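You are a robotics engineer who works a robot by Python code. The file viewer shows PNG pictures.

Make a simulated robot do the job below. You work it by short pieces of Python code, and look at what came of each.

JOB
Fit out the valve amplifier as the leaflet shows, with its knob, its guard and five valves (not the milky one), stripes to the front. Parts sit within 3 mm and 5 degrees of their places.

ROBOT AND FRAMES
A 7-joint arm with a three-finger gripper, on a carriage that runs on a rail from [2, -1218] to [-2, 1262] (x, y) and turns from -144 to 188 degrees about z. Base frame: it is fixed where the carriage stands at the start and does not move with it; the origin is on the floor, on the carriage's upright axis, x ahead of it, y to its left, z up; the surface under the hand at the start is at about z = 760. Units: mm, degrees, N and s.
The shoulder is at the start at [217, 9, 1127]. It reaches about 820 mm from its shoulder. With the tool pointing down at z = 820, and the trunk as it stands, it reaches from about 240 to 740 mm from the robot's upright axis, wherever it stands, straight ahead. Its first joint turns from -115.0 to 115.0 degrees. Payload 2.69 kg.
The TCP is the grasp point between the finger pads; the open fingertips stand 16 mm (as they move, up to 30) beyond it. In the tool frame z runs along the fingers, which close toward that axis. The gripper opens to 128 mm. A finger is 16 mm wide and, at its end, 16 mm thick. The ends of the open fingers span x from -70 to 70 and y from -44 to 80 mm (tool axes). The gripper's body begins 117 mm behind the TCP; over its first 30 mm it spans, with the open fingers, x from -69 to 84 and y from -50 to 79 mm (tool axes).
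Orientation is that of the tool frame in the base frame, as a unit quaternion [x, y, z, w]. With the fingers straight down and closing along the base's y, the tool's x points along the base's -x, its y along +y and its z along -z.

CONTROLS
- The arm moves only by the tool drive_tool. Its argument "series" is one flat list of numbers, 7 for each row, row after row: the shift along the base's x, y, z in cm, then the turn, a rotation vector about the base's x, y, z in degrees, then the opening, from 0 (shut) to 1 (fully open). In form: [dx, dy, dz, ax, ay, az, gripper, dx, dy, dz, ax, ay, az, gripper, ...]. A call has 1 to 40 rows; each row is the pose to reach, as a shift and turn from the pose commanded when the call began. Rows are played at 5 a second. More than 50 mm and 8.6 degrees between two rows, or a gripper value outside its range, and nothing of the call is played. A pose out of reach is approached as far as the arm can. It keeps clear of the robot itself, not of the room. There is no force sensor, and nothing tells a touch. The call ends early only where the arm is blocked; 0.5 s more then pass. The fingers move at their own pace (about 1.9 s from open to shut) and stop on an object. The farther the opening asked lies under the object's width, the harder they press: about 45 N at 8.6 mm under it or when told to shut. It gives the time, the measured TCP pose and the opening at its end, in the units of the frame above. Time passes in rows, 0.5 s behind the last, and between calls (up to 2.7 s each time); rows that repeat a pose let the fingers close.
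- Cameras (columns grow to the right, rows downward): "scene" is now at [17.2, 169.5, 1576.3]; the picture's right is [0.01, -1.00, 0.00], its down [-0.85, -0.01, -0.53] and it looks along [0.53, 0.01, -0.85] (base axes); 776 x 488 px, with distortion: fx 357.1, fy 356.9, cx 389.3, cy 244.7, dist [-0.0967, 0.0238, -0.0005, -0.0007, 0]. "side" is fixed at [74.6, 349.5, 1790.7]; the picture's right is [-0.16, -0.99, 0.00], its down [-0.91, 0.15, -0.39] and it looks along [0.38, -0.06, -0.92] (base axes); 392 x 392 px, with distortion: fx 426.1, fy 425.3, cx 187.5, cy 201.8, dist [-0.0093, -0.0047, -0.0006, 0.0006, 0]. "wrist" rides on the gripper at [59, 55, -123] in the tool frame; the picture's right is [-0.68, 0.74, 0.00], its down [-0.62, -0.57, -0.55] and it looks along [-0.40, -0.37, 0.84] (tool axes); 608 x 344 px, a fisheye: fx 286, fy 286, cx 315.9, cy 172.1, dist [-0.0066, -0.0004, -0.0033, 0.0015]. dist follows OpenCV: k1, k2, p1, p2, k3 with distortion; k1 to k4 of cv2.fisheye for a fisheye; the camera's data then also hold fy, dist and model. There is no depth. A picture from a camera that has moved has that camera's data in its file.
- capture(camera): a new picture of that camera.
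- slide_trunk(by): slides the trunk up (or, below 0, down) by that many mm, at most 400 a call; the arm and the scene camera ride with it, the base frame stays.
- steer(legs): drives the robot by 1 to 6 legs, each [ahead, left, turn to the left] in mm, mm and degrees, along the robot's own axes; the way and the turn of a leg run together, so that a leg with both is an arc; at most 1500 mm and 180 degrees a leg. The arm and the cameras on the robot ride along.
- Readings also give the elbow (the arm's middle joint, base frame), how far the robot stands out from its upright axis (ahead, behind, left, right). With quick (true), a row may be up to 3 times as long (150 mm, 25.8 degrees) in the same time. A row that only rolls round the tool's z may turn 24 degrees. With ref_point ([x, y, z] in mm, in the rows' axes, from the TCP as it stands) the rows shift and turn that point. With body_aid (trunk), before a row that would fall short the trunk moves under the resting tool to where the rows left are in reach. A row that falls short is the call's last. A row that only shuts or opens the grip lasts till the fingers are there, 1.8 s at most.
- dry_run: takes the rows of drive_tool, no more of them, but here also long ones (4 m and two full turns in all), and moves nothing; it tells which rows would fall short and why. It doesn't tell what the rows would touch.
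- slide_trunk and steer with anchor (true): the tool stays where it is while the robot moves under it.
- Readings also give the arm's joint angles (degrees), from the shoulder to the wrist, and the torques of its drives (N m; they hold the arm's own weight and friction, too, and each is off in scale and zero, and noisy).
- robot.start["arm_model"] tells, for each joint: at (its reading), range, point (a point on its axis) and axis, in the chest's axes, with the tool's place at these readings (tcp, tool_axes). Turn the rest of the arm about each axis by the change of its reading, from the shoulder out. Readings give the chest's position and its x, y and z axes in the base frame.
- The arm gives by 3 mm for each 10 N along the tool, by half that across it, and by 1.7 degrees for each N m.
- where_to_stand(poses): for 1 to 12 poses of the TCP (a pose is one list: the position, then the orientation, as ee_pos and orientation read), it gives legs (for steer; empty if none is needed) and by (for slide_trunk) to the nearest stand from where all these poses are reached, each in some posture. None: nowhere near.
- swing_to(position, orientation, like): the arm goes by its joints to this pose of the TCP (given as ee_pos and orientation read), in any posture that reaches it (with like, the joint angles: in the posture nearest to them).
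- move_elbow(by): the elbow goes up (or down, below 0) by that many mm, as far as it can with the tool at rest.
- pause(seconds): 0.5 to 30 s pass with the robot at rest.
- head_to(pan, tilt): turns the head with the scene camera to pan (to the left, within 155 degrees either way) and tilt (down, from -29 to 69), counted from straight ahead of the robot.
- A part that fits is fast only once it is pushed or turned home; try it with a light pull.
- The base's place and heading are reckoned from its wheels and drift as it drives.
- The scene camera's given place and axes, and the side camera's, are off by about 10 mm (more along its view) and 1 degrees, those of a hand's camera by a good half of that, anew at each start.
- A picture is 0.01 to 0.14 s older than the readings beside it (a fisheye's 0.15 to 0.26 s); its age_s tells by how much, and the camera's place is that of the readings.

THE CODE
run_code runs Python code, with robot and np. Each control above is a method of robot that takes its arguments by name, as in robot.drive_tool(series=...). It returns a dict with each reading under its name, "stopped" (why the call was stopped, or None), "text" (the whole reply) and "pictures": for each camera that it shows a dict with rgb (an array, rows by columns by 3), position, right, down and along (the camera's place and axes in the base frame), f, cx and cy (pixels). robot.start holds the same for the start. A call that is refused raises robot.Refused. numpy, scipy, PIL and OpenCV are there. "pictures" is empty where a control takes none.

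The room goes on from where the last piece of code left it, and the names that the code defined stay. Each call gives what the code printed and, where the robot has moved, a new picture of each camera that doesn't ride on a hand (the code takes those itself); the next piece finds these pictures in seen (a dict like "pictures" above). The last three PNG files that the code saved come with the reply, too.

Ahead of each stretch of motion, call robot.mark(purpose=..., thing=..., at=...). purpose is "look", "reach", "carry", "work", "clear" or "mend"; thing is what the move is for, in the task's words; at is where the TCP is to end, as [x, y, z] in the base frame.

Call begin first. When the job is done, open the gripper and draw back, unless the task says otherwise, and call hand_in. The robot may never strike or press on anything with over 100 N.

Request:
begin()

```text
The code runs in /workdir/runs/start0.
t: 0.0
ee_pos: [536.5, -51.6, 1080.7]
orientation: [0.0, 1.0, 0.001, 0.001]
opening: 128.2
joint angles: [-3.2, 13.9, 12.4, 100.4, -22.5, 79.4, -33.3]
joint torques: [-1.01, 0.25, -11.01, -5.76, 0.03, 0.08, -0.33]
elbow: [312.9, -7.9, 1422.6]
trunk travel left (down, up): [-764.0, 226.0]
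robot x, y, heading: [4.3, -2.4, -0.0]
stands out: [616.0, 219.0, 1472.0, 1428.0]
chest position: [0.1, 0.3, 1147.3]
chest axes: [[1.0, 0.0, 0.0], [0.0, 1.0, 0.0], [0.0, 0.0, 1.0]]
head pan, tilt: [0.5, 57.8]
at 0 s; pictures: scene, side
```

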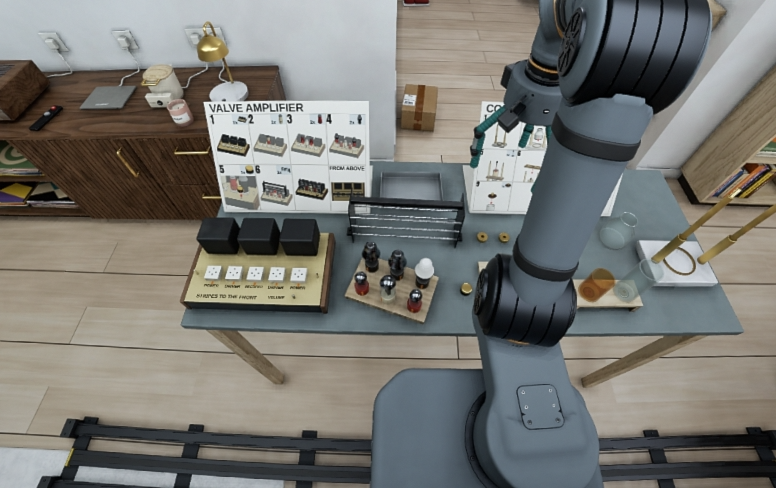

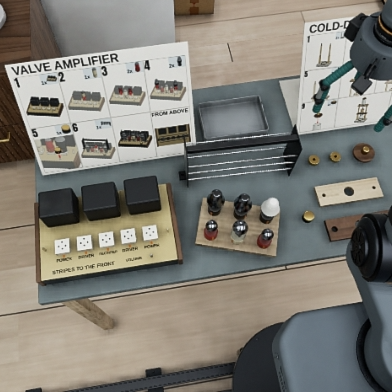

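```python
from PIL import Image
import cv2, json
print(robot.start.keys())
for k,v in robot.start.items():
    if k!='pictures': print(k, v)
for c,p in robot.start['pictures'].items():
    print(c,{k:(v if k!='rgb' else v.shape) for k,v in p.items()})
def crop(p,box,s,name):
    im=Image.fromarray(p['rgb'] if isinstance(p,dict) else p).crop(box)
    im=im.resize((int(im.width*s),int(im.height*s)),Image.LANCZOS); im.save(name)
P=robot.start['pictures']
crop(P['scene'],(195,90,385,220),7,'a.png')
crop(P['side'],(0,30,200,180),6,'b.png')
crop(P['scene'],(170,170,530,340),4,'c.png')
```

```text
dict_keys(['stopped', 'text', 't', 'ee_pos', 'orientation', 'opening', 'joint angles', 'joint torques', 'elbow', 'trunk travel left (down, up)', 'robot x, y, heading', 'stands out', 'chest position', 'chest axes', 'head pan, tilt', 'pictures', 'arm_model'])
stopped None
text t: 0.0
ee_pos: [536.5, -51.6, 1080.7]
orientation: [0.0, 1.0, 0.001, 0.001]
opening: 128.2
joint angles: [-3.2, 13.9, 12.4, 100.4, -22.5, 79.4, -33.3]
joint torques: [-1.01, 0.25, -11.01, -5.76, 0.03, 0.08, -0.33]
elbow: [312.9, -7.9, 1422.6]
trunk travel left (down, up): [-764.0, 226.0]
robot x, y, heading: [4.3, -2.4, -0.0]
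stands out: [616.0, 219.0, 1472.0, 1428.0]
chest position: [0.1, 0.3, 1147.3]
chest axes: [[1.0, 0.0, 0.0], [0.0, 1.0, 0.0], [0.0, 0.0, 1.0]]
head pan, tilt: [0.5, 57.8]
t 0.0
ee_pos [536.5, -51.6, 1080.7]
orientation [0.0, 1.0, 0.001, 0.001]
opening 128.2
joint angles [-3.2, 13.9, 12.4, 100.4, -22.5, 79.4, -33.3]
joint torques [-1.01, 0.25, -11.01, -5.76, 0.03, 0.08, -0.33]
elbow [312.9, -7.9, 1422.6]
trunk travel left (down, up) [-764.0, 226.0]
robot x, y, heading [4.3, -2.4, -0.0]
stands out [616.0, 219.0, 1472.0, 1428.0]
chest position [0.1, 0.3, 1147.3]
chest axes [[1.0, 0.0, 0.0], [0.0, 1.0, 0.0], [0.0, 0.0, 1.0]]
head pan, tilt [0.5, 57.8]
arm_model {'at': [-3.18, 13.91, 12.39, 100.36, -22.47, 79.4, -33.28], 'range': [[-112.0, 112.0], [-135.0, 135.0], [-18.0, 155.0], [2.0, 147.0], [-164.0, 164.0], [-164.0, 164.0], [-172.0, 172.0]], 'point': [[60.0, 0.0, -100.0], [216.8, 8.7, -20.0], [216.8, 8.7, 0.0], [311.0, -9.2, 273.0], [391.9, -24.5, 276.5], [535.5, -51.7, 215.2], [535.6, -51.7, 145.2]], 'axis': [[0.0, 0.0, -1.0], [0.0, 0.0, -1.0], [0.1863, 0.9825, 0.0], [0.1863, 0.9825, 0.0], [0.9061, -0.1718, -0.3867], [0.4765, 0.7241, -0.4987], [0.0017, 0.0009, -1.0]], 'slides': [False, False, False, False, False, False, False], 'tcp': [536.0, -51.5, -64.8], 'tool_axes': [[-1.0, 0.0006, -0.0017], [0.0006, 1.0, 0.0009], [0.0017, 0.0009, -1.0]]}
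scene {'position': array([  17.2,  169.5, 1576.3]), 'right': array([ 0.0094, -1.    ,  0.    ]), 'down': array([-0.8462, -0.0079, -0.5328]), 'along': array([ 0.5328,  0.005 , -0.8462]), 'f': 357.1, 'cx': 389.3, 'cy': 244.7, 'fy': 356.9, 'dist': array([-0.0967,  0.0238, -0.0005, -0.0007,  0.    ]), 'model': 'radial', 'age_s': 0.034, 'rgb': (488, 776, 3)}
wrist {'position': array([ 475.9,    3.3, 1207.1]), 'right': array([0.6783, 0.7349, 0.0014]), 'down': array([ 0.6135, -0.5673,  0.5494]), 'along': array([ 0.4045, -0.3718, -0.8355]), 'f': 286.0, 'cx': 315.9, 'cy': 172.1, 'fy': 286.0, 'dist': array([-0.0066, -0.0004, -0.0033,  0.0015]), 'model': 'fisheye', 'age_s': 0.203, 'rgb': (344, 608, 3)}
side {'position': array([  74.6,  349.5, 1790.7]), 'right': array([-0.162 , -0.9868,  0.    ]), 'down': array([-0.9087,  0.1491, -0.39  ]), 'along': array([ 0.3849, -0.0632, -0.9208]), 'f': 426.1, 'cx': 187.5, 'cy': 201.8, 'fy': 425.3, 'dist': array([-0.0093, -0.0047, -0.0006,  0.0006,  0.    ]), 'model': 'radial', 'age_s': 0.053, 'rgb': (392, 392, 3)}
at 0 s; pictures: a.png, b.png, c.png
```

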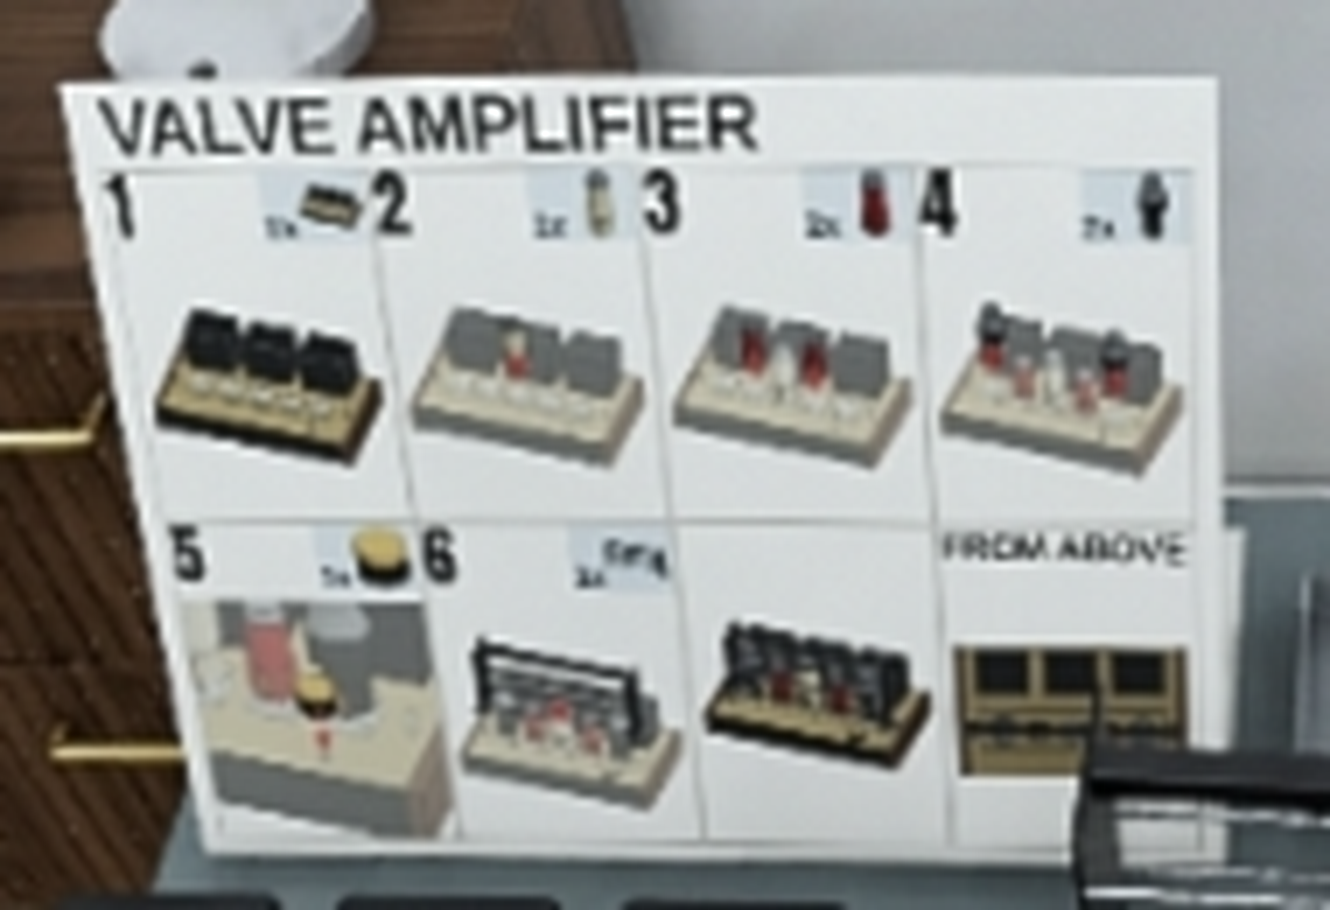

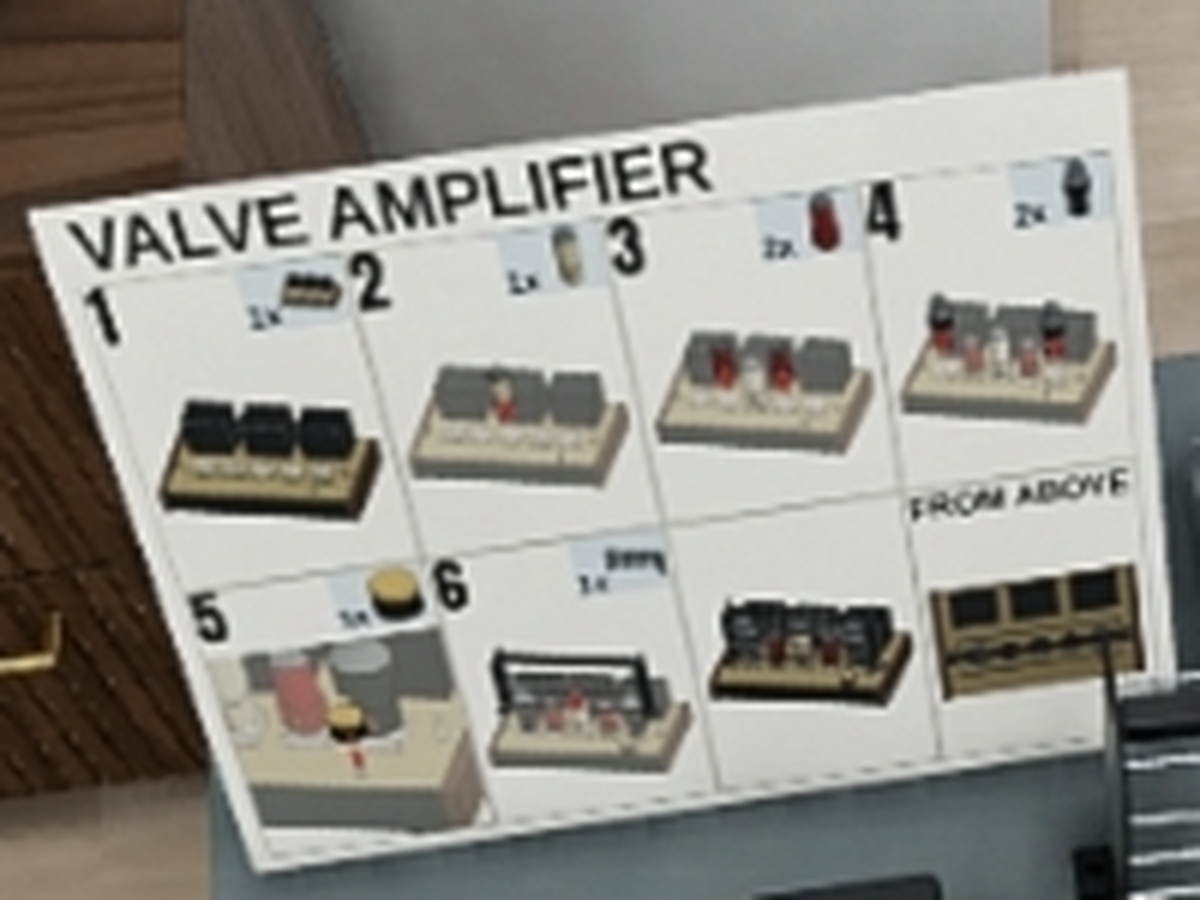

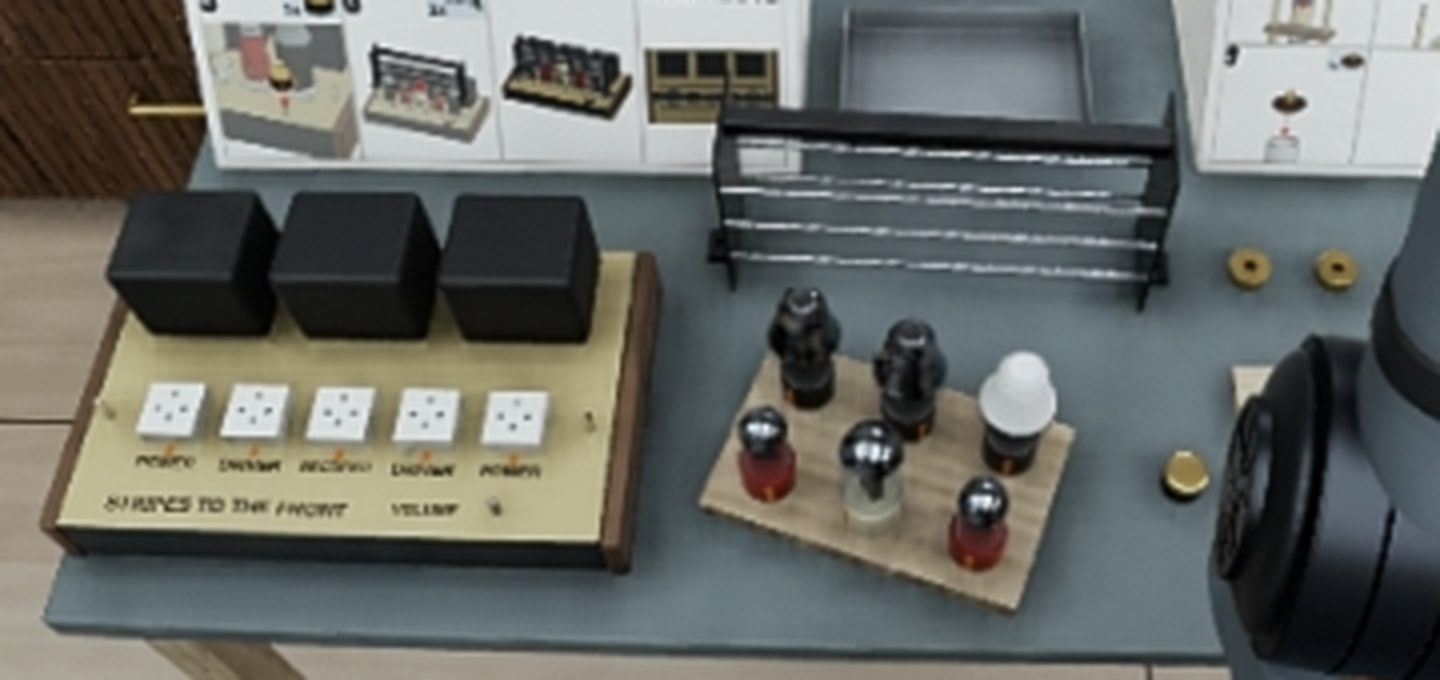

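```python
crop(P['side'],(20,150,200,300),7,'a.png')
crop(P['side'],(170,110,340,270),7,'b.png')
crop(P['wrist'],(0,0,608,344),2,'c.png')
```

```text
at 0 s; pictures: a.png, b.png, c.png
```

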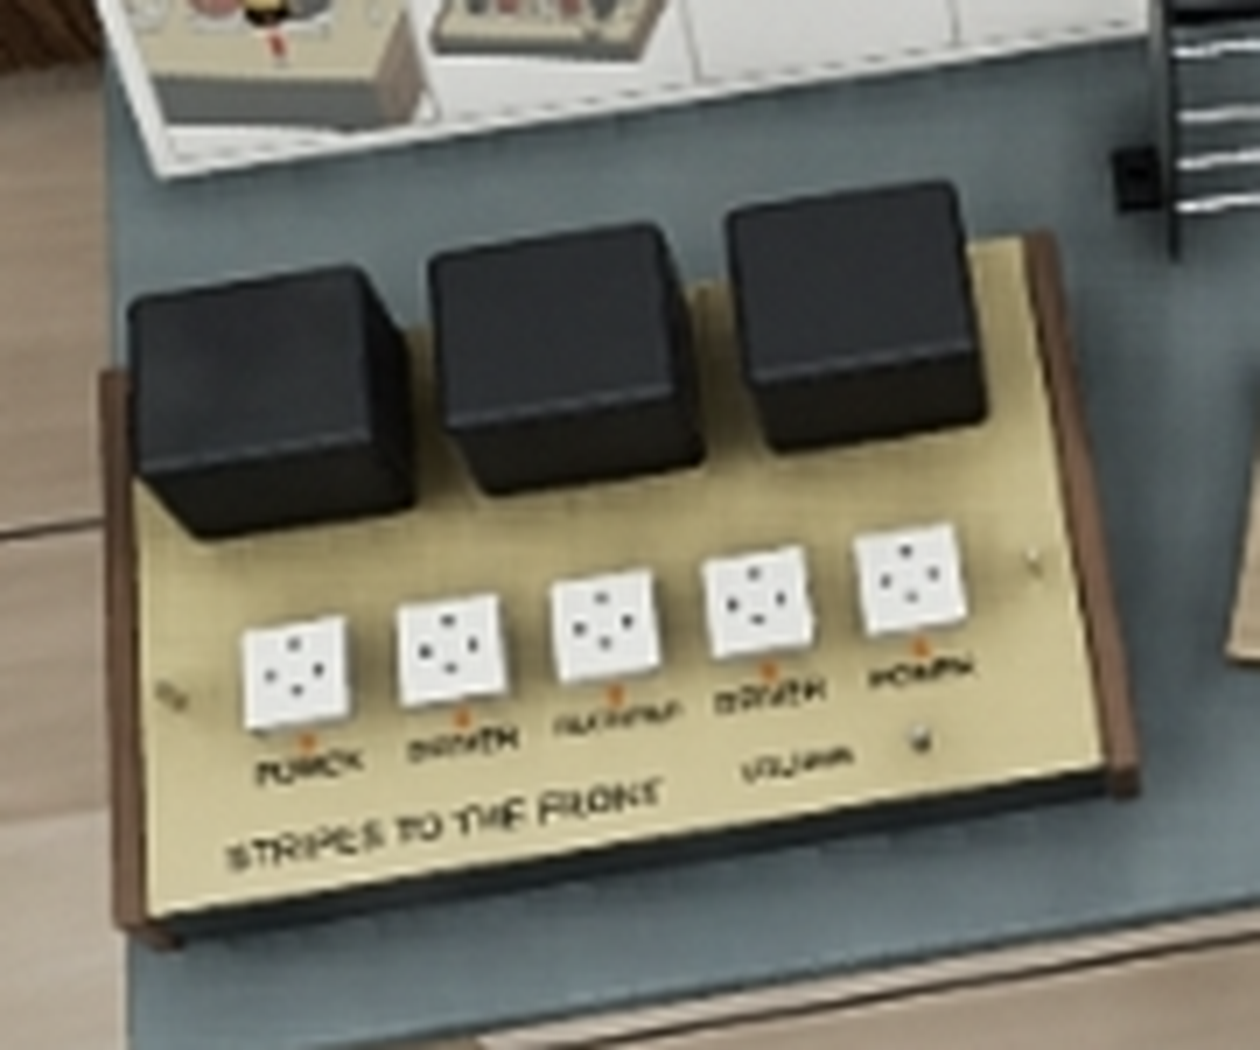

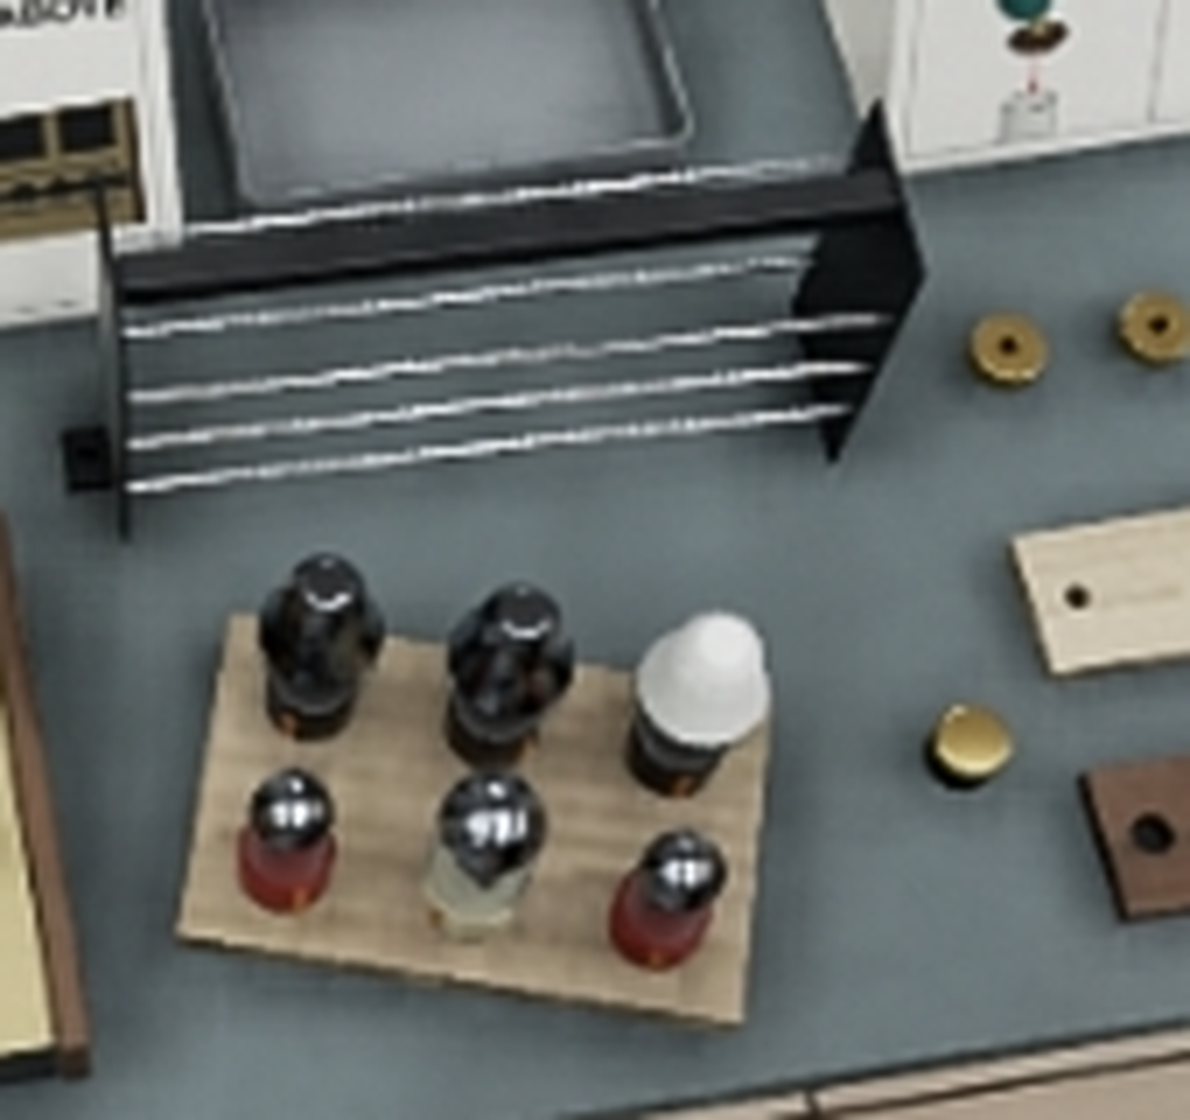

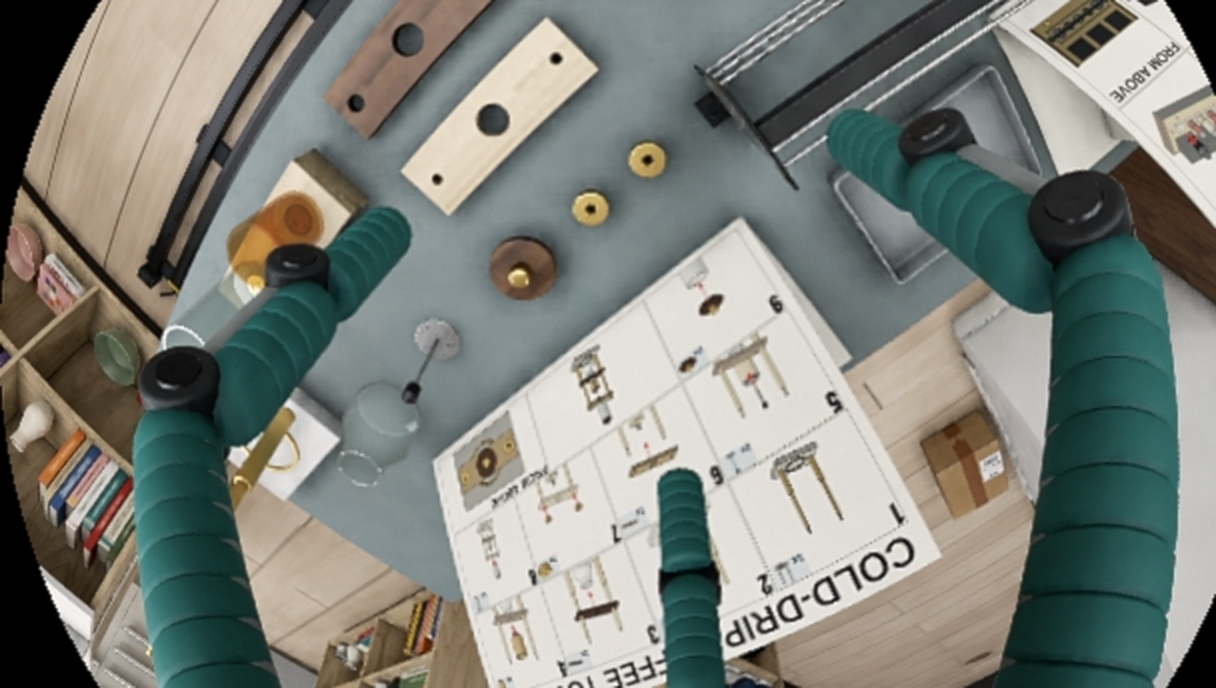

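```python
from scipy.spatial.transform import Rotation as R
from scipy.optimize import least_squares
np.set_printoptions(precision=2,suppress=True,linewidth=160)
def camR(p):
    M=np.array([p['right'],p['down'],p['along']],float)
    u,s,vt=np.linalg.svd(M); return u@vt
def projc(p,Xc):
    Xc=np.atleast_2d(Xc); d=p['dist']
    if p['model']=='fisheye':
        r=np.hypot(Xc[:,0],Xc[:,1]); th=np.arctan2(r,Xc[:,2])
        td=th*(1+d[0]*th**2+d[1]*th**4+d[2]*th**6+d[3]*th**8)
        k=td/np.maximum(r,1e-9); x=Xc[:,0]*k; y=Xc[:,1]*k
    else:
        a=Xc[:,0]/Xc[:,2]; b=Xc[:,1]/Xc[:,2]; r2=a*a+b*b
        k=1+d[0]*r2+d[1]*r2**2+d[4]*r2**3
        x=a*k+2*d[2]*a*b+d[3]*(r2+2*a*a); y=b*k+d[2]*(r2+2*b*b)+2*d[3]*a*b
    return np.c_[p['f']*x+p['cx'],p['fy']*y+p['cy']]
def proj(p,X):
    return projc(p,(np.atleast_2d(X)-p['position'])@camR(p).T)
def rayc(p,uv):
    uv=np.atleast_2d(np.array(uv,float)); d=p['dist']
    x=(uv[:,0]-p['cx'])/p['f']; y=(uv[:,1]-p['cy'])/p['fy']
    if p['model']=='fisheye':
        td=np.hypot(x,y); th=td.copy()
        for _ in range(20): th=td/(1+d[0]*th**2+d[1]*th**4+d[2]*th**6+d[3]*th**8)
        k=np.sin(th)/np.maximum(td,1e-9); v=np.c_[x*k,y*k,np.cos(th)]
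    else:
        a,b=x.copy(),y.copy()
        for _ in range(30):
            r2=a*a+b*b;k=1+d[0]*r2+d[1]*r2**2+d[4]*r2**3
            a,b=(x-2*d[2]*a*b-d[3]*(r2+2*a*a))/k,(y-d[2]*(r2+2*b*b)-2*d[3]*a*b)/k
        v=np.c_[a,b,np.ones_like(a)]
    return v/np.linalg.norm(v,axis=1)[:,None]
def ray(p,uv): return rayc(p,uv)@camR(p)
def onz(p,uv,z):
    v=ray(p,uv); t=(z-p['position'][2])/v[:,2]; o=p['position']+v*t[:,None]
    return o[0] if len(o)==1 else o
def tri(obs):
    A=np.zeros((3,3));b=np.zeros(3)
    for p,uv in obs:
        v=ray(p,uv)[0];M=np.eye(3)-np.outer(v,v);A+=M;b+=M@p['position']
    X=np.linalg.solve(A,b)
    return X,[np.round(proj(p,X)[0]-uv,1) for p,uv in obs]
def U(box,s): return lambda x,y:np.array([box[0]+(x+.5)/s-.5,box[1]+(y+.5)/s-.5])
sc=U((170,170),4); sa=U((20,150),7); sb=U((170,110),7); wr=U((0,0),2)
S,D,W=P['scene'],P['side'],P['wrist']
pairs={'s1':(sc(171,409),sa(294,671)),'s3':(sc(341,413),sa(604,622)),'s5':(sc(514,417),sa(909,577)),
'shaft':(sc(494,505),sa(920,738)),'ampFL':(sc(58,526),sa(148,915)),'ampFR':(sc(600,540),sa(1103,767)),'ampBR':(sc(636,253),sa(1024,237)),
'trFR':(sc(598,266),sa(972,346)),
'rackFL':(sc(699,503),sb(177,933)),'rackFR':(sc(1016,609),sb(745,1021)),'knob':(sc(1186,470),sb(972,740)),'nut1':(sc(1249,267),sb(1008,345)),
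'pw1':(sc(803,300),sb(326,580)),'pw2':(sc(912,333),sb(522,610)),'milky':(sc(1025,366),sb(727,640)),'dr1':(sc(762,425),sb(292,805)),'re':(sc(871,447),sb(492,815)),'dr2':(sc(983,497),sb(684,865)),
'gTR':(sc(1172,92),sb(879,99)),'gFRb':(sc(1141,310),sb(833,463)),'gFLb':(sc(733,290),sb(126,541)),'gTL':(sc(726,68),sb(101,188))}
for k,(a,b) in pairs.items():
    X,e=tri([(S,a),(D,b)]); print(k,X,e, 'z760:',onz(S,a,760),onz(D,b,760))
print(tri([(S,sc(1249,267)),(D,sb(1008,345)),(W,wr(647,160))]))
print(tri([(S,sc(1336,269)),(D,sb(1158,325)),(W,wr(590,208))]))
print(tri([(S,sc(1172,92)),(D,sb(879,99)),(W,wr(797,188))]))
```

```text
s1 [407.13 594.14 836.14] [array([ 1.2, -1.8]), array([-0.8,  2. ])] z760: [441.95 639.68 760.  ] [438.67 611.5  760.  ]
s3 [409.8  491.72 829.53] [array([ 1.2, -1.8]), array([-0.8,  2. ])] z760: [440.93 523.88 760.  ] [439.16 499.51 760.  ]
s5 [411.54 388.33 823.48] [array([ 1.2, -1.7]), array([-0.8,  1.9])] z760: [439.72 409.15 760.  ] [438.4 388.2 760. ]
shaft [354.16 391.82 824.11] [array([ 1.2, -1.9]), array([-0.8,  2. ])] z760: [377.74 413.04 760.  ] [377.58 392.08 760.  ]
ampFL [334.37 647.54 826.82] [array([ 1.3, -2. ]), array([-0.7,  2.2])] z760: [357.2  691.88 760.  ] [357.62 666.27 760.  ]
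ampFR [340.41 332.28 805.46] [array([ 1. , -1.5]), array([-0.6,  1.6])] z760: [355.44 343.83 760.  ] [356.51 329.31 760.  ]
ampBR [542.63 330.87 804.08] [array([ 1. , -1.3]), array([-0.8,  1.5])] z760: [568.24 342.5  760.  ] [567.56 327.26 760.  ]
trFR [490.15 348.71 853.  ] [array([-1.7,  1.9]), array([ 1.4, -2.2])] z760: [557.23 367.71 760.  ] [525.72 353.05 760.  ]
rackFL [385.96 281.83 760.61] [array([ 1.2, -1.9]), array([-0.9,  2. ])] z760: [381.05 284.65 760.  ] [391.11 278.72 760.  ]
rackFR [323.83  85.31 747.45] [array([ 1.4, -2.1]), array([-1.1,  2.2])] z760: [313.85  90.23 760.  ] [325.95  84.51 760.  ]
knob [423.06 -31.03 731.93] [array([ 1.1, -1.2]), array([-1. ,  1.3])] z760: [406.14 -21.09 760.  ] [417.01 -24.47 760.  ]
nut1 [596.15 -99.6  711.96] [array([ 1.1, -1. ]), array([-1.1,  1.1])] z760: [560.68 -81.03 760.  ] [575.87 -83.5  760.  ]
pw1 [474.89 216.31 855.4 ] [array([ 1.2, -1.4]), array([-0.9,  1.6])] z760: [530.91 225.46 760.  ] [519.77 199.45 760.  ]
pw2 [455.38 151.16 850.14] [array([ 1.1, -1.3]), array([-0.9,  1.5])] z760: [505.62 151.91 760.  ] [495.58 128.84 760.  ]
milky [432.26  85.08 852.2 ] [array([ 1.2, -1.3]), array([-1. ,  1.5])] z760: [480.99  77.7  760.  ] [471.04  55.47 760.  ]
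dr1 [405.63 239.35 826.96] [array([ 1.1, -1.5]), array([-0.8,  1.6])] z760: [435.95 248.23 760.  ] [432.69 228.79 760.  ]
re [387.72 174.53 835.93] [array([ 1.3, -1.7]), array([-1. ,  1.8])] z760: [420.97 178.18 760.  ] [416.98 157.18 760.  ]
dr2 [366.45 109.08 814.19] [array([ 1.2, -1.6]), array([-1. ,  1.7])] z760: [386.89 107.99 760.  ] [386.7   92.26 760.  ]
gTR [629.11 -18.28 865.71] [array([ 0.8, -0.6]), array([-0.7,  0.7])] z760: [717.58 -43.6  760.  ] [694.57 -63.07 760.  ]
gFRb [552.39 -13.63 720.09] [array([ 0.8, -0.7]), array([-0.7,  0.8])] z760: [525.05  -2.76 760.  ] [536.76  -2.63 760.  ]
gFLb [551.52 272.97 745.3 ] [array([ 0.9, -1.1]), array([-0.7,  1.3])] z760: [538.49 273.32 760.  ] [548.15 271.56 760.  ]
gTL [619.2  269.93 896.29] [array([ 0.5, -0.6]), array([-0.5,  0.7])] z760: [737.47 291.56 760.  ] [704.21 256.12 760.  ]
(array([568.8 , -76.92, 761.14]), [array([-1.8, -2.7]), array([-1.5,  2.4]), array([-5.2,  2.8])])
(array([ 571.11, -141.12,  753.15]), [array([-1.6, -2.1]), array([-1.5,  2.6]), array([-3.9,  3.5])])
(array([600.31,   0.07, 909.58]), [array([-2.3, -3.5]), array([-0.8,  1.7]), array([-8.3,  1. ])])
at 0 s; pictures: none, as the robot has not moved
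```

```python
def Q(psi): return (R.from_euler('z',psi,degrees=True)*R.from_quat([0,1,0,0]))
def pose(x,y,z,psi): return [x,y,z]+list(map(float,Q(psi).as_quat()))
y0=280
ps=[pose(388,175-y0,840,0),pose(407,594-y0,880,30),pose(407,594-y0,1020,30),pose(410,-22-y0,775,30),pose(354,392-y0,820,30),pose(580,135-y0,890,90),pose(580,135-y0,1060,90),pose(410,491-y0,1080,90),pose(366,109-y0,1000,30)]
r=robot.where_to_stand(poses=ps); print(r['text'])
for nm,a,b in [('leafTL',U((195,90),7)(60,85),U((0,30),6)(28,212)),('leafTR',U((195,90),7)(1217,76),U((0,30),6)(1125,68))]:
    print(nm,tri([(S,a),(D,b)]))
```

```text
legs: []
by: 0.0
leafTL (array([ 790.04,  651.46, 1029.14]), [array([ 0.3, -0.3]), array([-0.3,  0.4])])
leafTR (array([ 809.22,  230.13, 1011.41]), [array([ 0.1, -0.1]), array([-0.1,  0.1])])
at 0 s; pictures: scene, side
```

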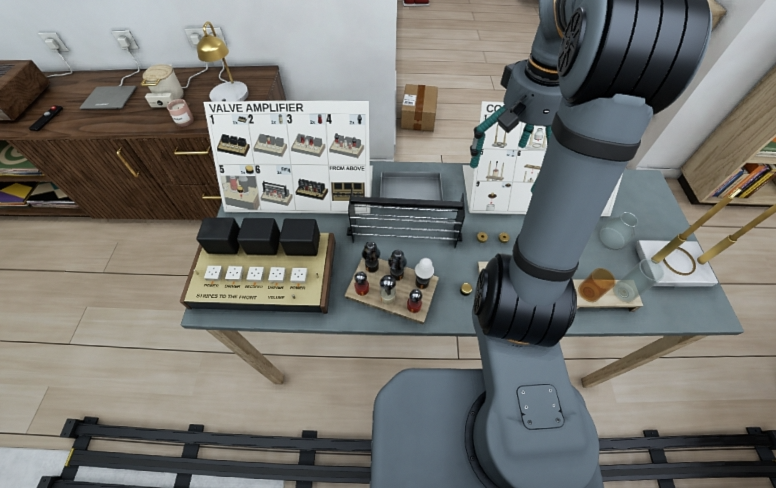

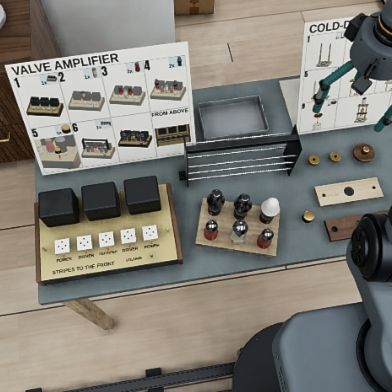

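```python
LOG={}
def snap(name,cams=('wrist',)):
    out={}
    for c in cams:
        r=robot.capture(camera=c)
        p=dict(r['pictures'][c]); 
        for k in ('ee_pos','orientation','opening','joint angles','joint torques','t'):
            if k in r: p[k]=r[k]
        LOG[name+'_'+c]=p; out[c]=p
    return r
LOG['0_scene']=S;LOG['0_side']=D;LOG['0_wrist']=dict(W,ee_pos=robot.start['ee_pos'],orientation=robot.start['orientation'])
robot.mark(purpose='reach',thing='rectifier valve',at=[388,175,835])
r=robot.steer(legs=[[0,280,0]]); print(r['text'])
last=r
r=snap('1',('scene','side','wrist')); print(r['text'], r.keys())
crop(LOG['1_wrist'],(0,0,608,344),2,'c.png')
```

```text
t: 2.3
ee_pos: [536.0, 227.9, 1081.7]
orientation: [0.0, 1.0, 0.001, 0.001]
opening: 128.2
joint angles: [-3.2, 13.9, 12.4, 100.4, -22.5, 79.4, -33.3]
joint torques: [-0.96, 0.18, -11.09, -5.97, -0.07, 0.02, -0.26]
elbow: [307.7, 271.9, 1418.9]
trunk travel left (down, up): [-764.0, 226.0]
robot x, y, heading: [-2.9, 280.9, -0.2]
stands out: [616.0, 218.0, 1193.0, 1707.0]
chest position: [0.5, 279.0, 1147.9]
chest axes: [[1.0, 0.0001, 0.0], [-0.0001, 1.0, -0.0003], [0.0, 0.0003, 1.0]]
head pan, tilt: [0.5, 57.8]
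taken dict_keys(['stopped', 'text', 'taken', 'pictures'])
at 2 s; pictures: scene, side, c.png
```

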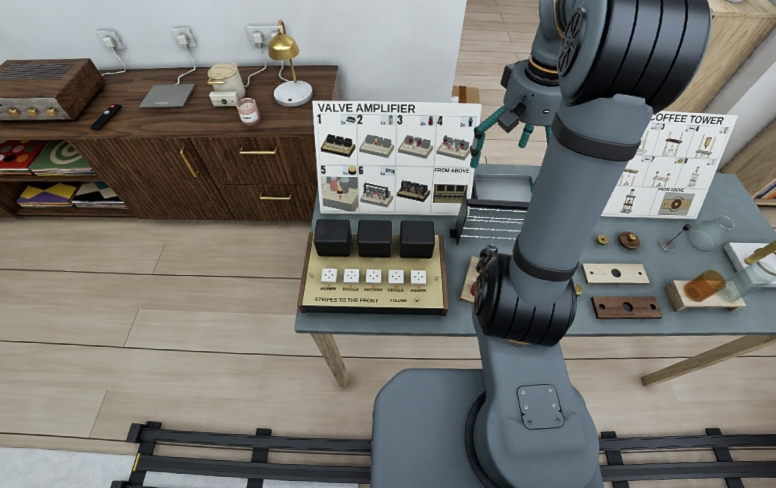

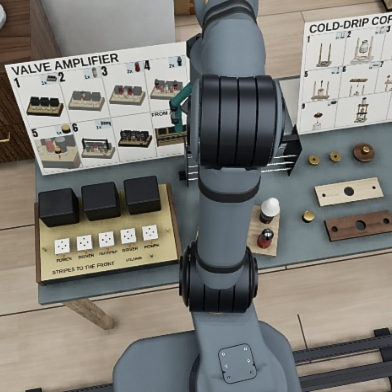

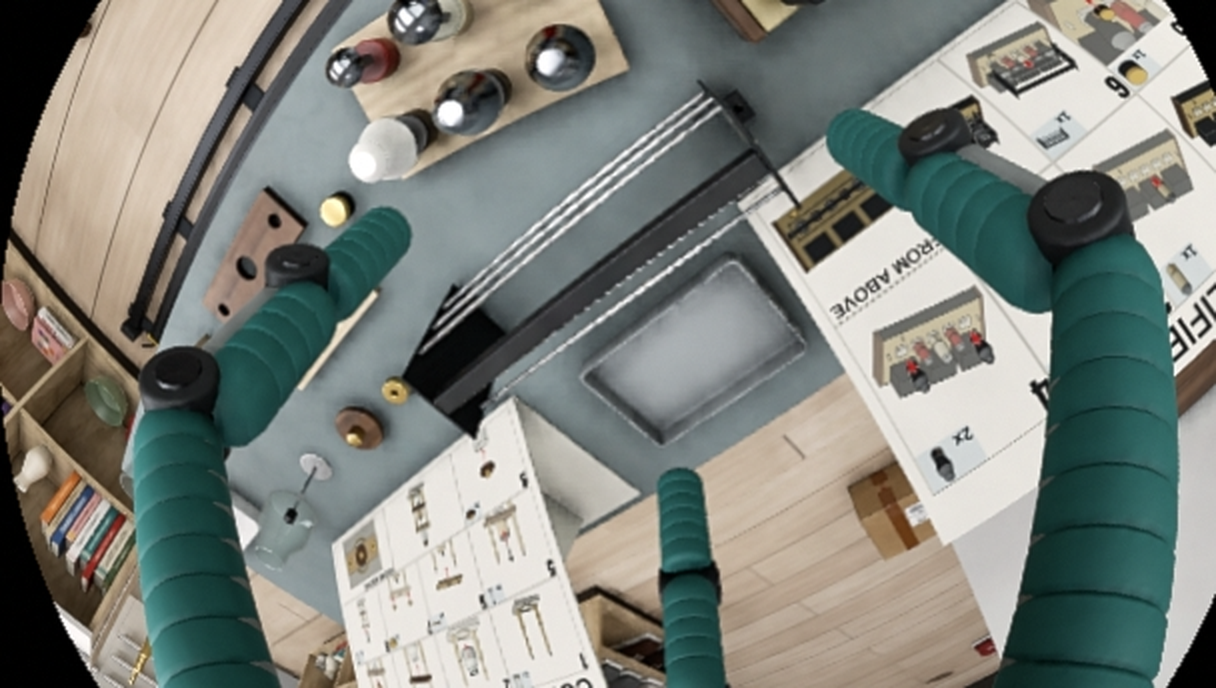

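```python
for c in ('scene','side','wrist'): LOG['1_'+c].update({k:last[k] for k in ('ee_pos','orientation','opening','joint angles')})
crop(LOG['1_scene'],(305,92,490,220),7,'a.png')
crop(LOG['1_scene'],(290,210,460,325),8,'b.png')
im=Image.fromarray(LOG['1_wrist']['rgb']).crop((370,0,608,260)).resize((238*5,260*5),Image.LANCZOS).rotate(145); im.save('c.png')
print({k:v for k,v in LOG['1_wrist'].items() if k!='rgb'})
```

```text
{'position': array([ 477.3,  283.6, 1207.4]), 'right': array([ 0.68,  0.74, -0.  ]), 'down': array([ 0.62, -0.57,  0.55]), 'along': array([ 0.4 , -0.37, -0.84]), 'f': 286.0, 'cx': 315.9, 'cy': 172.1, 'fy': 286.0, 'dist': array([-0.01, -0.  , -0.  ,  0.  ]), 'model': 'fisheye', 'age_s': 0.224, 'ee_pos': [536.0, 227.9, 1081.7], 'orientation': [0.0, 1.0, 0.001, 0.001], 'opening': 128.2, 'joint angles': [-3.2, 13.9, 12.4, 100.4, -22.5, 79.4, -33.3]}
at 2 s; pictures: a.png, b.png, c.png
```

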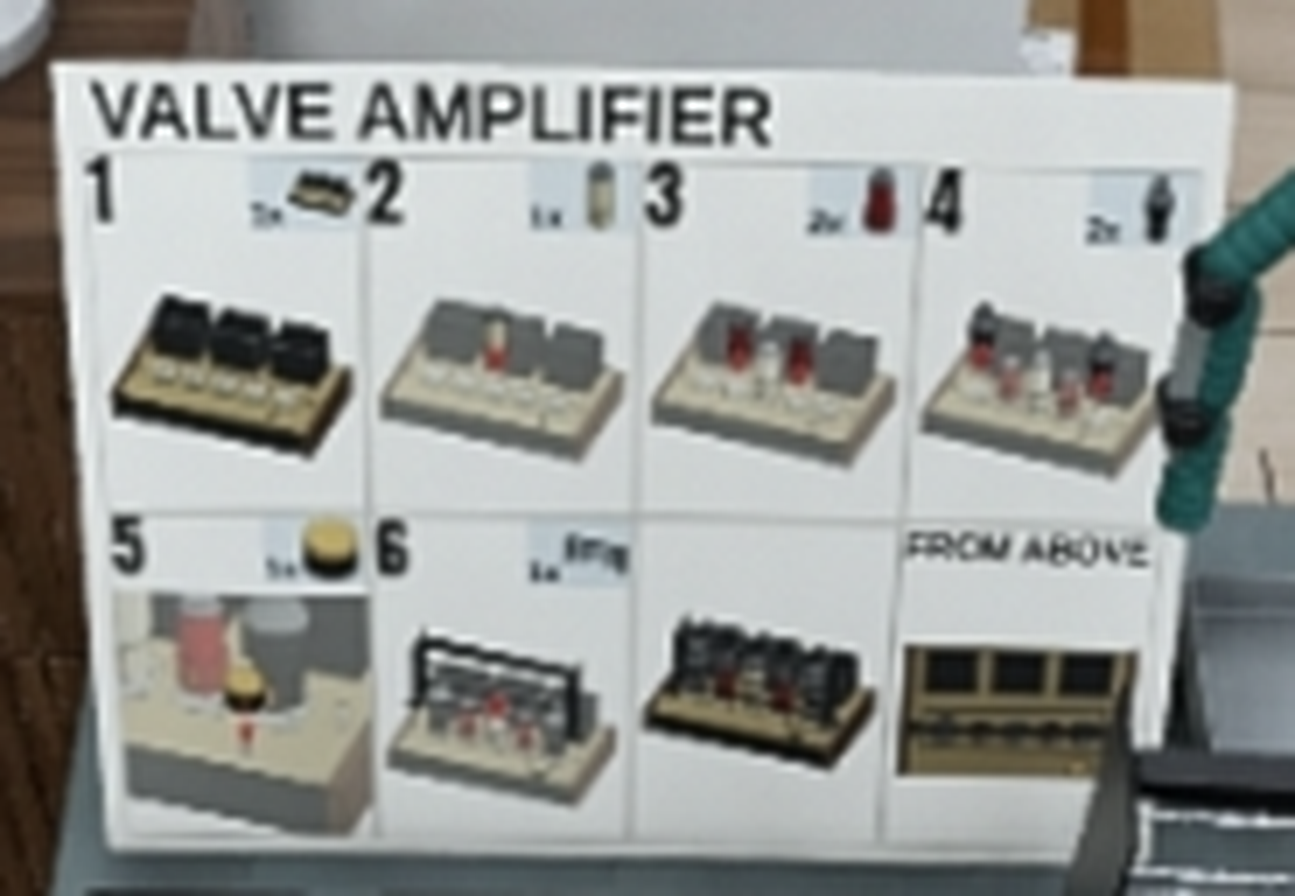

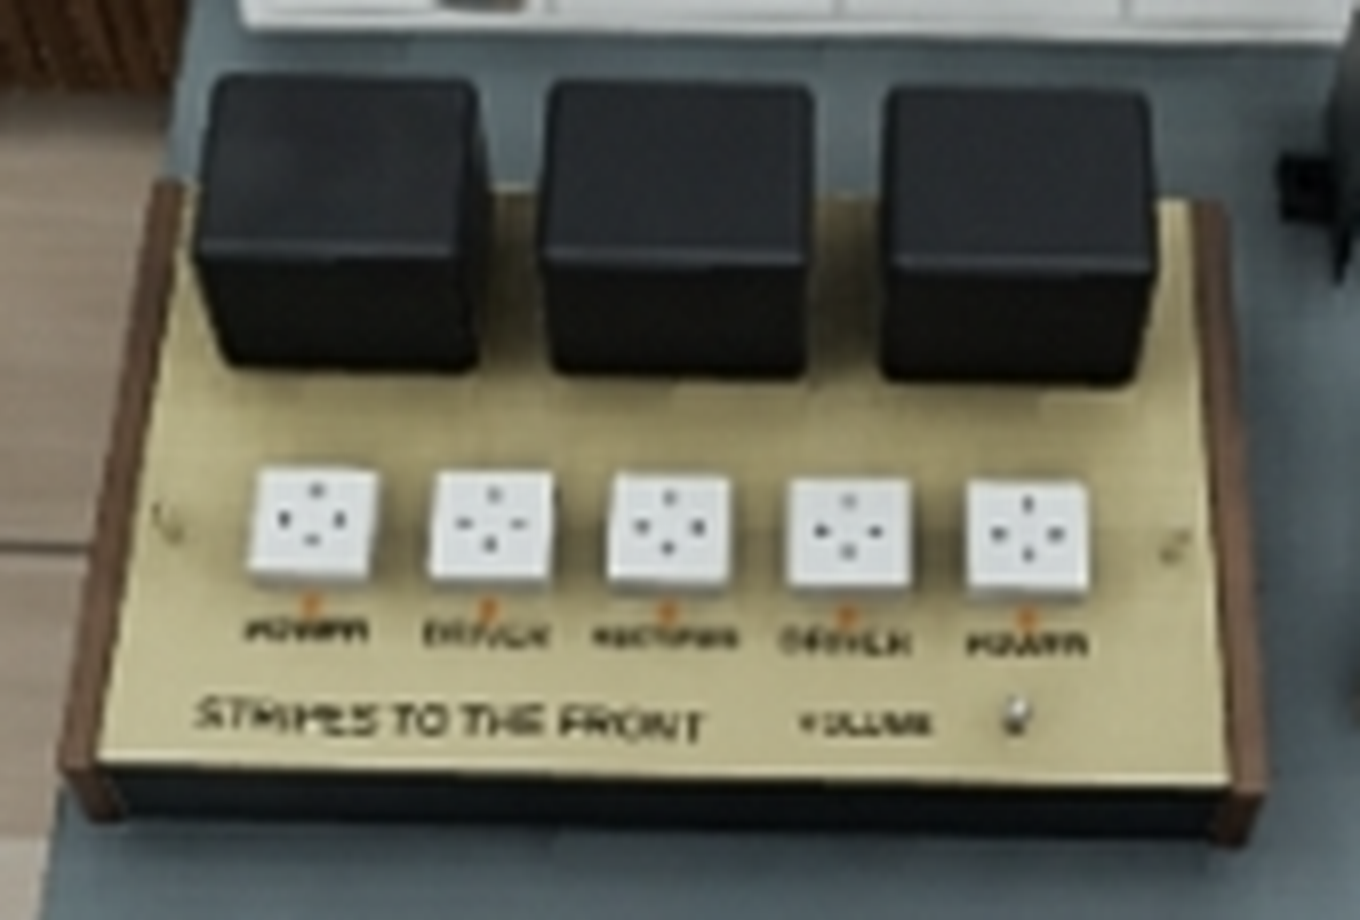

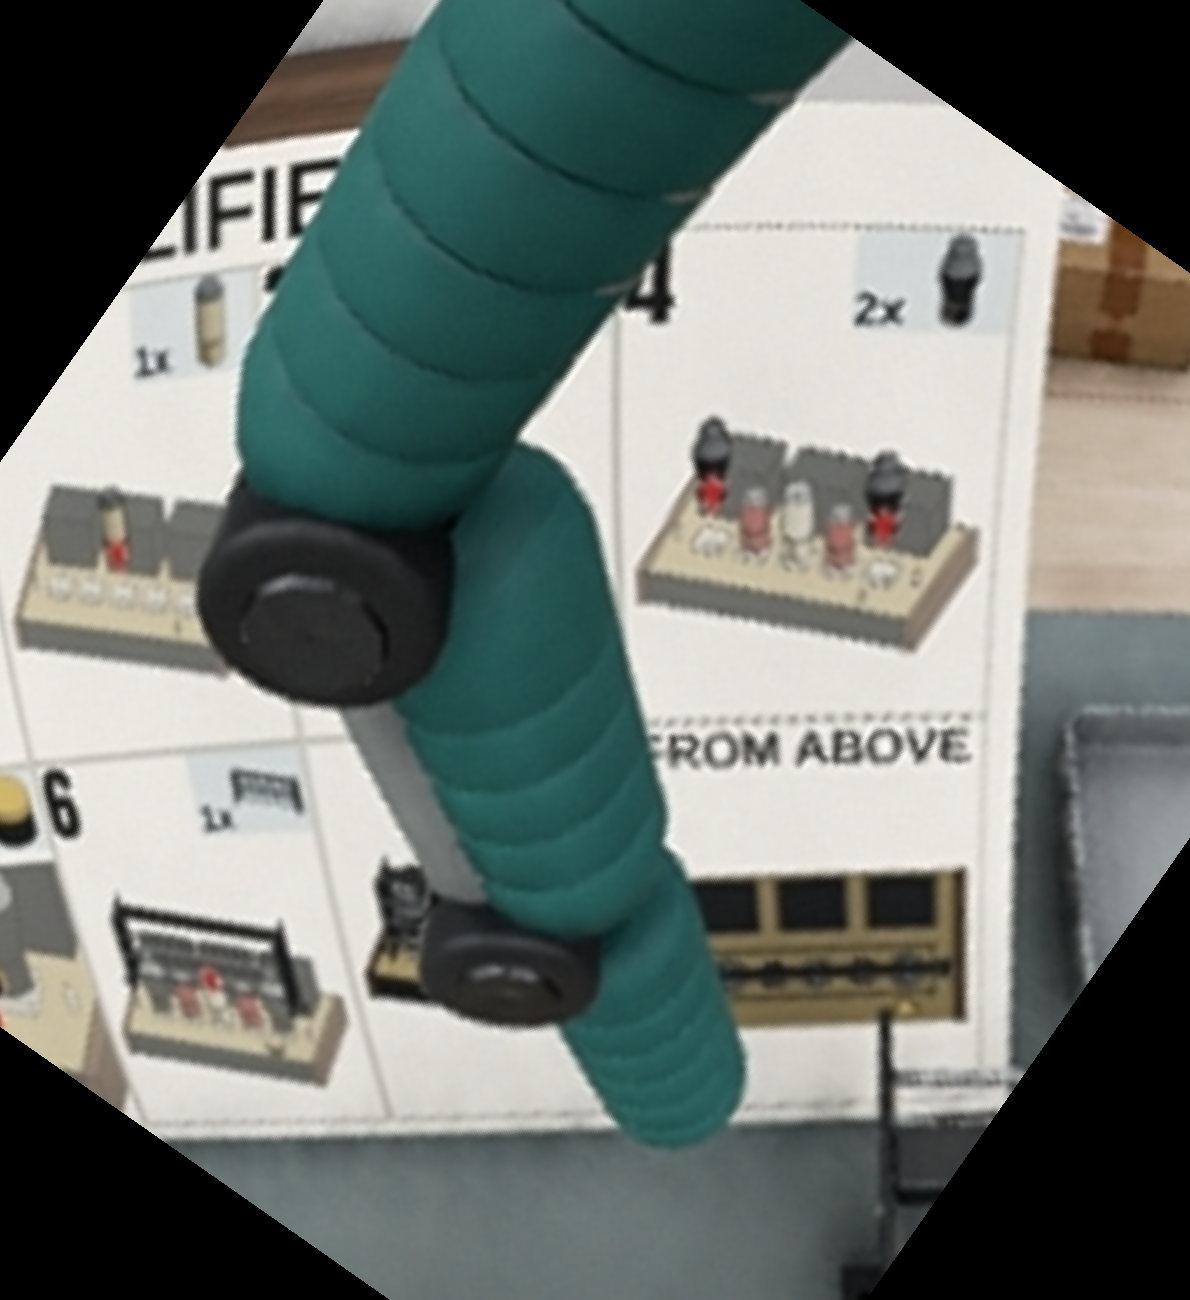

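```python
from scipy.interpolate import PchipInterpolator
from scipy.spatial.transform import Slerp
CMD={'p':np.array([536.2,228.0,1081.3]),'R':Q(0),'g':128.0}
HIST=[]
def toR(o): return o if isinstance(o,R) else Q(o)
def plan(wps,v=150,w=35,nmin=3,hold=0,ease=True):
    # wps: list of (xyz, psi or Rotation, opening mm); smooth path through them
    Ps=[CMD['p']]+[np.array(a[0],float) for a in wps]
    Rs=[CMD['R']]+[toR(a[1]) for a in wps]; Gs=[CMD['g']]+[a[2] for a in wps]
    rv=[(x*CMD['R'].inv()).as_rotvec(degrees=True) for x in Rs]
    T=[0]
    for i in range(1,len(Ps)):
        vv=wps[i-1][3] if len(wps[i-1])>3 else v
        T.append(T[-1]+max(np.linalg.norm(Ps[i]-Ps[i-1])/vv,np.linalg.norm(rv[i]-rv[i-1])/w*1.25,abs(Gs[i]-Gs[i-1])/70,1e-3))
    Y=np.c_[(np.array(Ps)-CMD['p'])/10,np.array(rv),np.array(Gs)/128]
    f=PchipInterpolator(T,Y)
    n=max(nmin,int(np.ceil(T[-1]*5*(1.2 if ease else 1))))
    while True:
        u=np.arange(1,n+1)/n
        s=(0.5*u+0.5*(3*u**2-2*u**3)) if ease else u
        rows=f(s*T[-1]); rows[:,6]=np.clip(rows[:,6],0,1)
        d=np.diff(np.vstack([Y[0],rows]),axis=0)
        if np.linalg.norm(d[:,:3],axis=1).max()<4.9 and np.linalg.norm(d[:,3:6],axis=1).max()<8.4: break
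        n+=1
    rows=np.vstack([rows]+[rows[-1]]*hold)
    return rows,Ps[-1],Rs[-1],Gs[-1]
def psi_of(q):
    M=(q if isinstance(q,R) else R.from_quat(q))*R.from_quat([0,1,0,0]).inv()
    return M.as_euler('zyx',degrees=True)
def go(wps,name=None,cams=('wrist',),dry=False,**k):
    global last
    rows,p,Rr,g=plan(wps,**k)
    if dry:
        r=robot.dry_run(series=[float(x) for x in rows.ravel()]); print(len(rows),r['text']); return r
    r=robot.drive_tool(series=[round(float(x),4) for x in rows.ravel()])
    last=r
    if r['stopped']: print('STOPPED',r['stopped']); print(r['text'])
    CMD.update(p=p,R=Rr,g=g)
    HIST.append((name,p.copy(),Rr,g,{k:v for k,v in r.items() if k!='pictures'}))
    print(name,'rows',len(rows),'t',r['t'],'cmd',p,'ee',r['ee_pos'],'d',np.array(r['ee_pos'])-p,'ypr',psi_of(r['orientation']),'open',r['opening'])
    print('   joints',r['joint angles'],'tq',r['joint torques'],'chest',r['chest position'])
    if name: shot(name,cams)
    return r
def shot(name,cams=('wrist',)):
    for c in cams:
        p=dict(robot.capture(camera=c)['pictures'][c])
        p.update({k:last[k] for k in ('ee_pos','orientation','opening','joint angles','joint torques','chest position')})
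        p['cmd']=CMD['p'].copy(); p['cmdR']=CMD['R']
        LOG[name+'_'+c]=p
def show(name,s=2,f='w.png',box=(0,0,608,344)): crop(LOG[name+'_wrist'],box,s,f)
go([((440,195,1030),-5,75)],dry=True)
go([((440,195,1030),-5,75)],name='2')
print(last['text'], last['pictures'].keys())
show('2')
```

```text
5 every row is in reach
2 rows 5 t 3.8 cmd [ 440.  195. 1030.] ee [440.5, 196.2, 1030.4] d [0.5 1.2 0.4] ypr [-5.16 -0.47  0.21] open 74.3
   joints [-0.2, 21.7, 0.2, 130.2, -14.9, 57.5, -31.8] tq [-0.94, -0.28, -7.21, -5.62, -0.05, 0.1, -0.26] chest [0.6, 278.9, 1147.9]
t: 3.8
ee_pos: [440.5, 196.2, 1030.4]
orientation: [0.045, 0.999, 0.002, 0.004]
opening: 74.3
joint angles: [-0.2, 21.7, 0.2, 130.2, -14.9, 57.5, -31.8]
joint torques: [-0.94, -0.28, -7.21, -5.62, -0.05, 0.1, -0.26]
elbow: [250.8, 268.5, 1433.9]
joints allow a turn about the tool's z of: [220.0, -160.0]
trunk travel left (down, up): [-764.0, 226.0]
robot x, y, heading: [-2.9, 281.3, -0.2]
stands out: [510.0, 219.0, 1192.0, 1708.0]
chest position: [0.6, 278.9, 1147.9]
chest axes: [[1.0, 0.0001, -0.0001], [-0.0001, 1.0, 0.0001], [0.0001, -0.0001, 1.0]]
head pan, tilt: [0.5, 57.8] dict_keys([])
at 4 s; pictures: scene, side, w.png
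```

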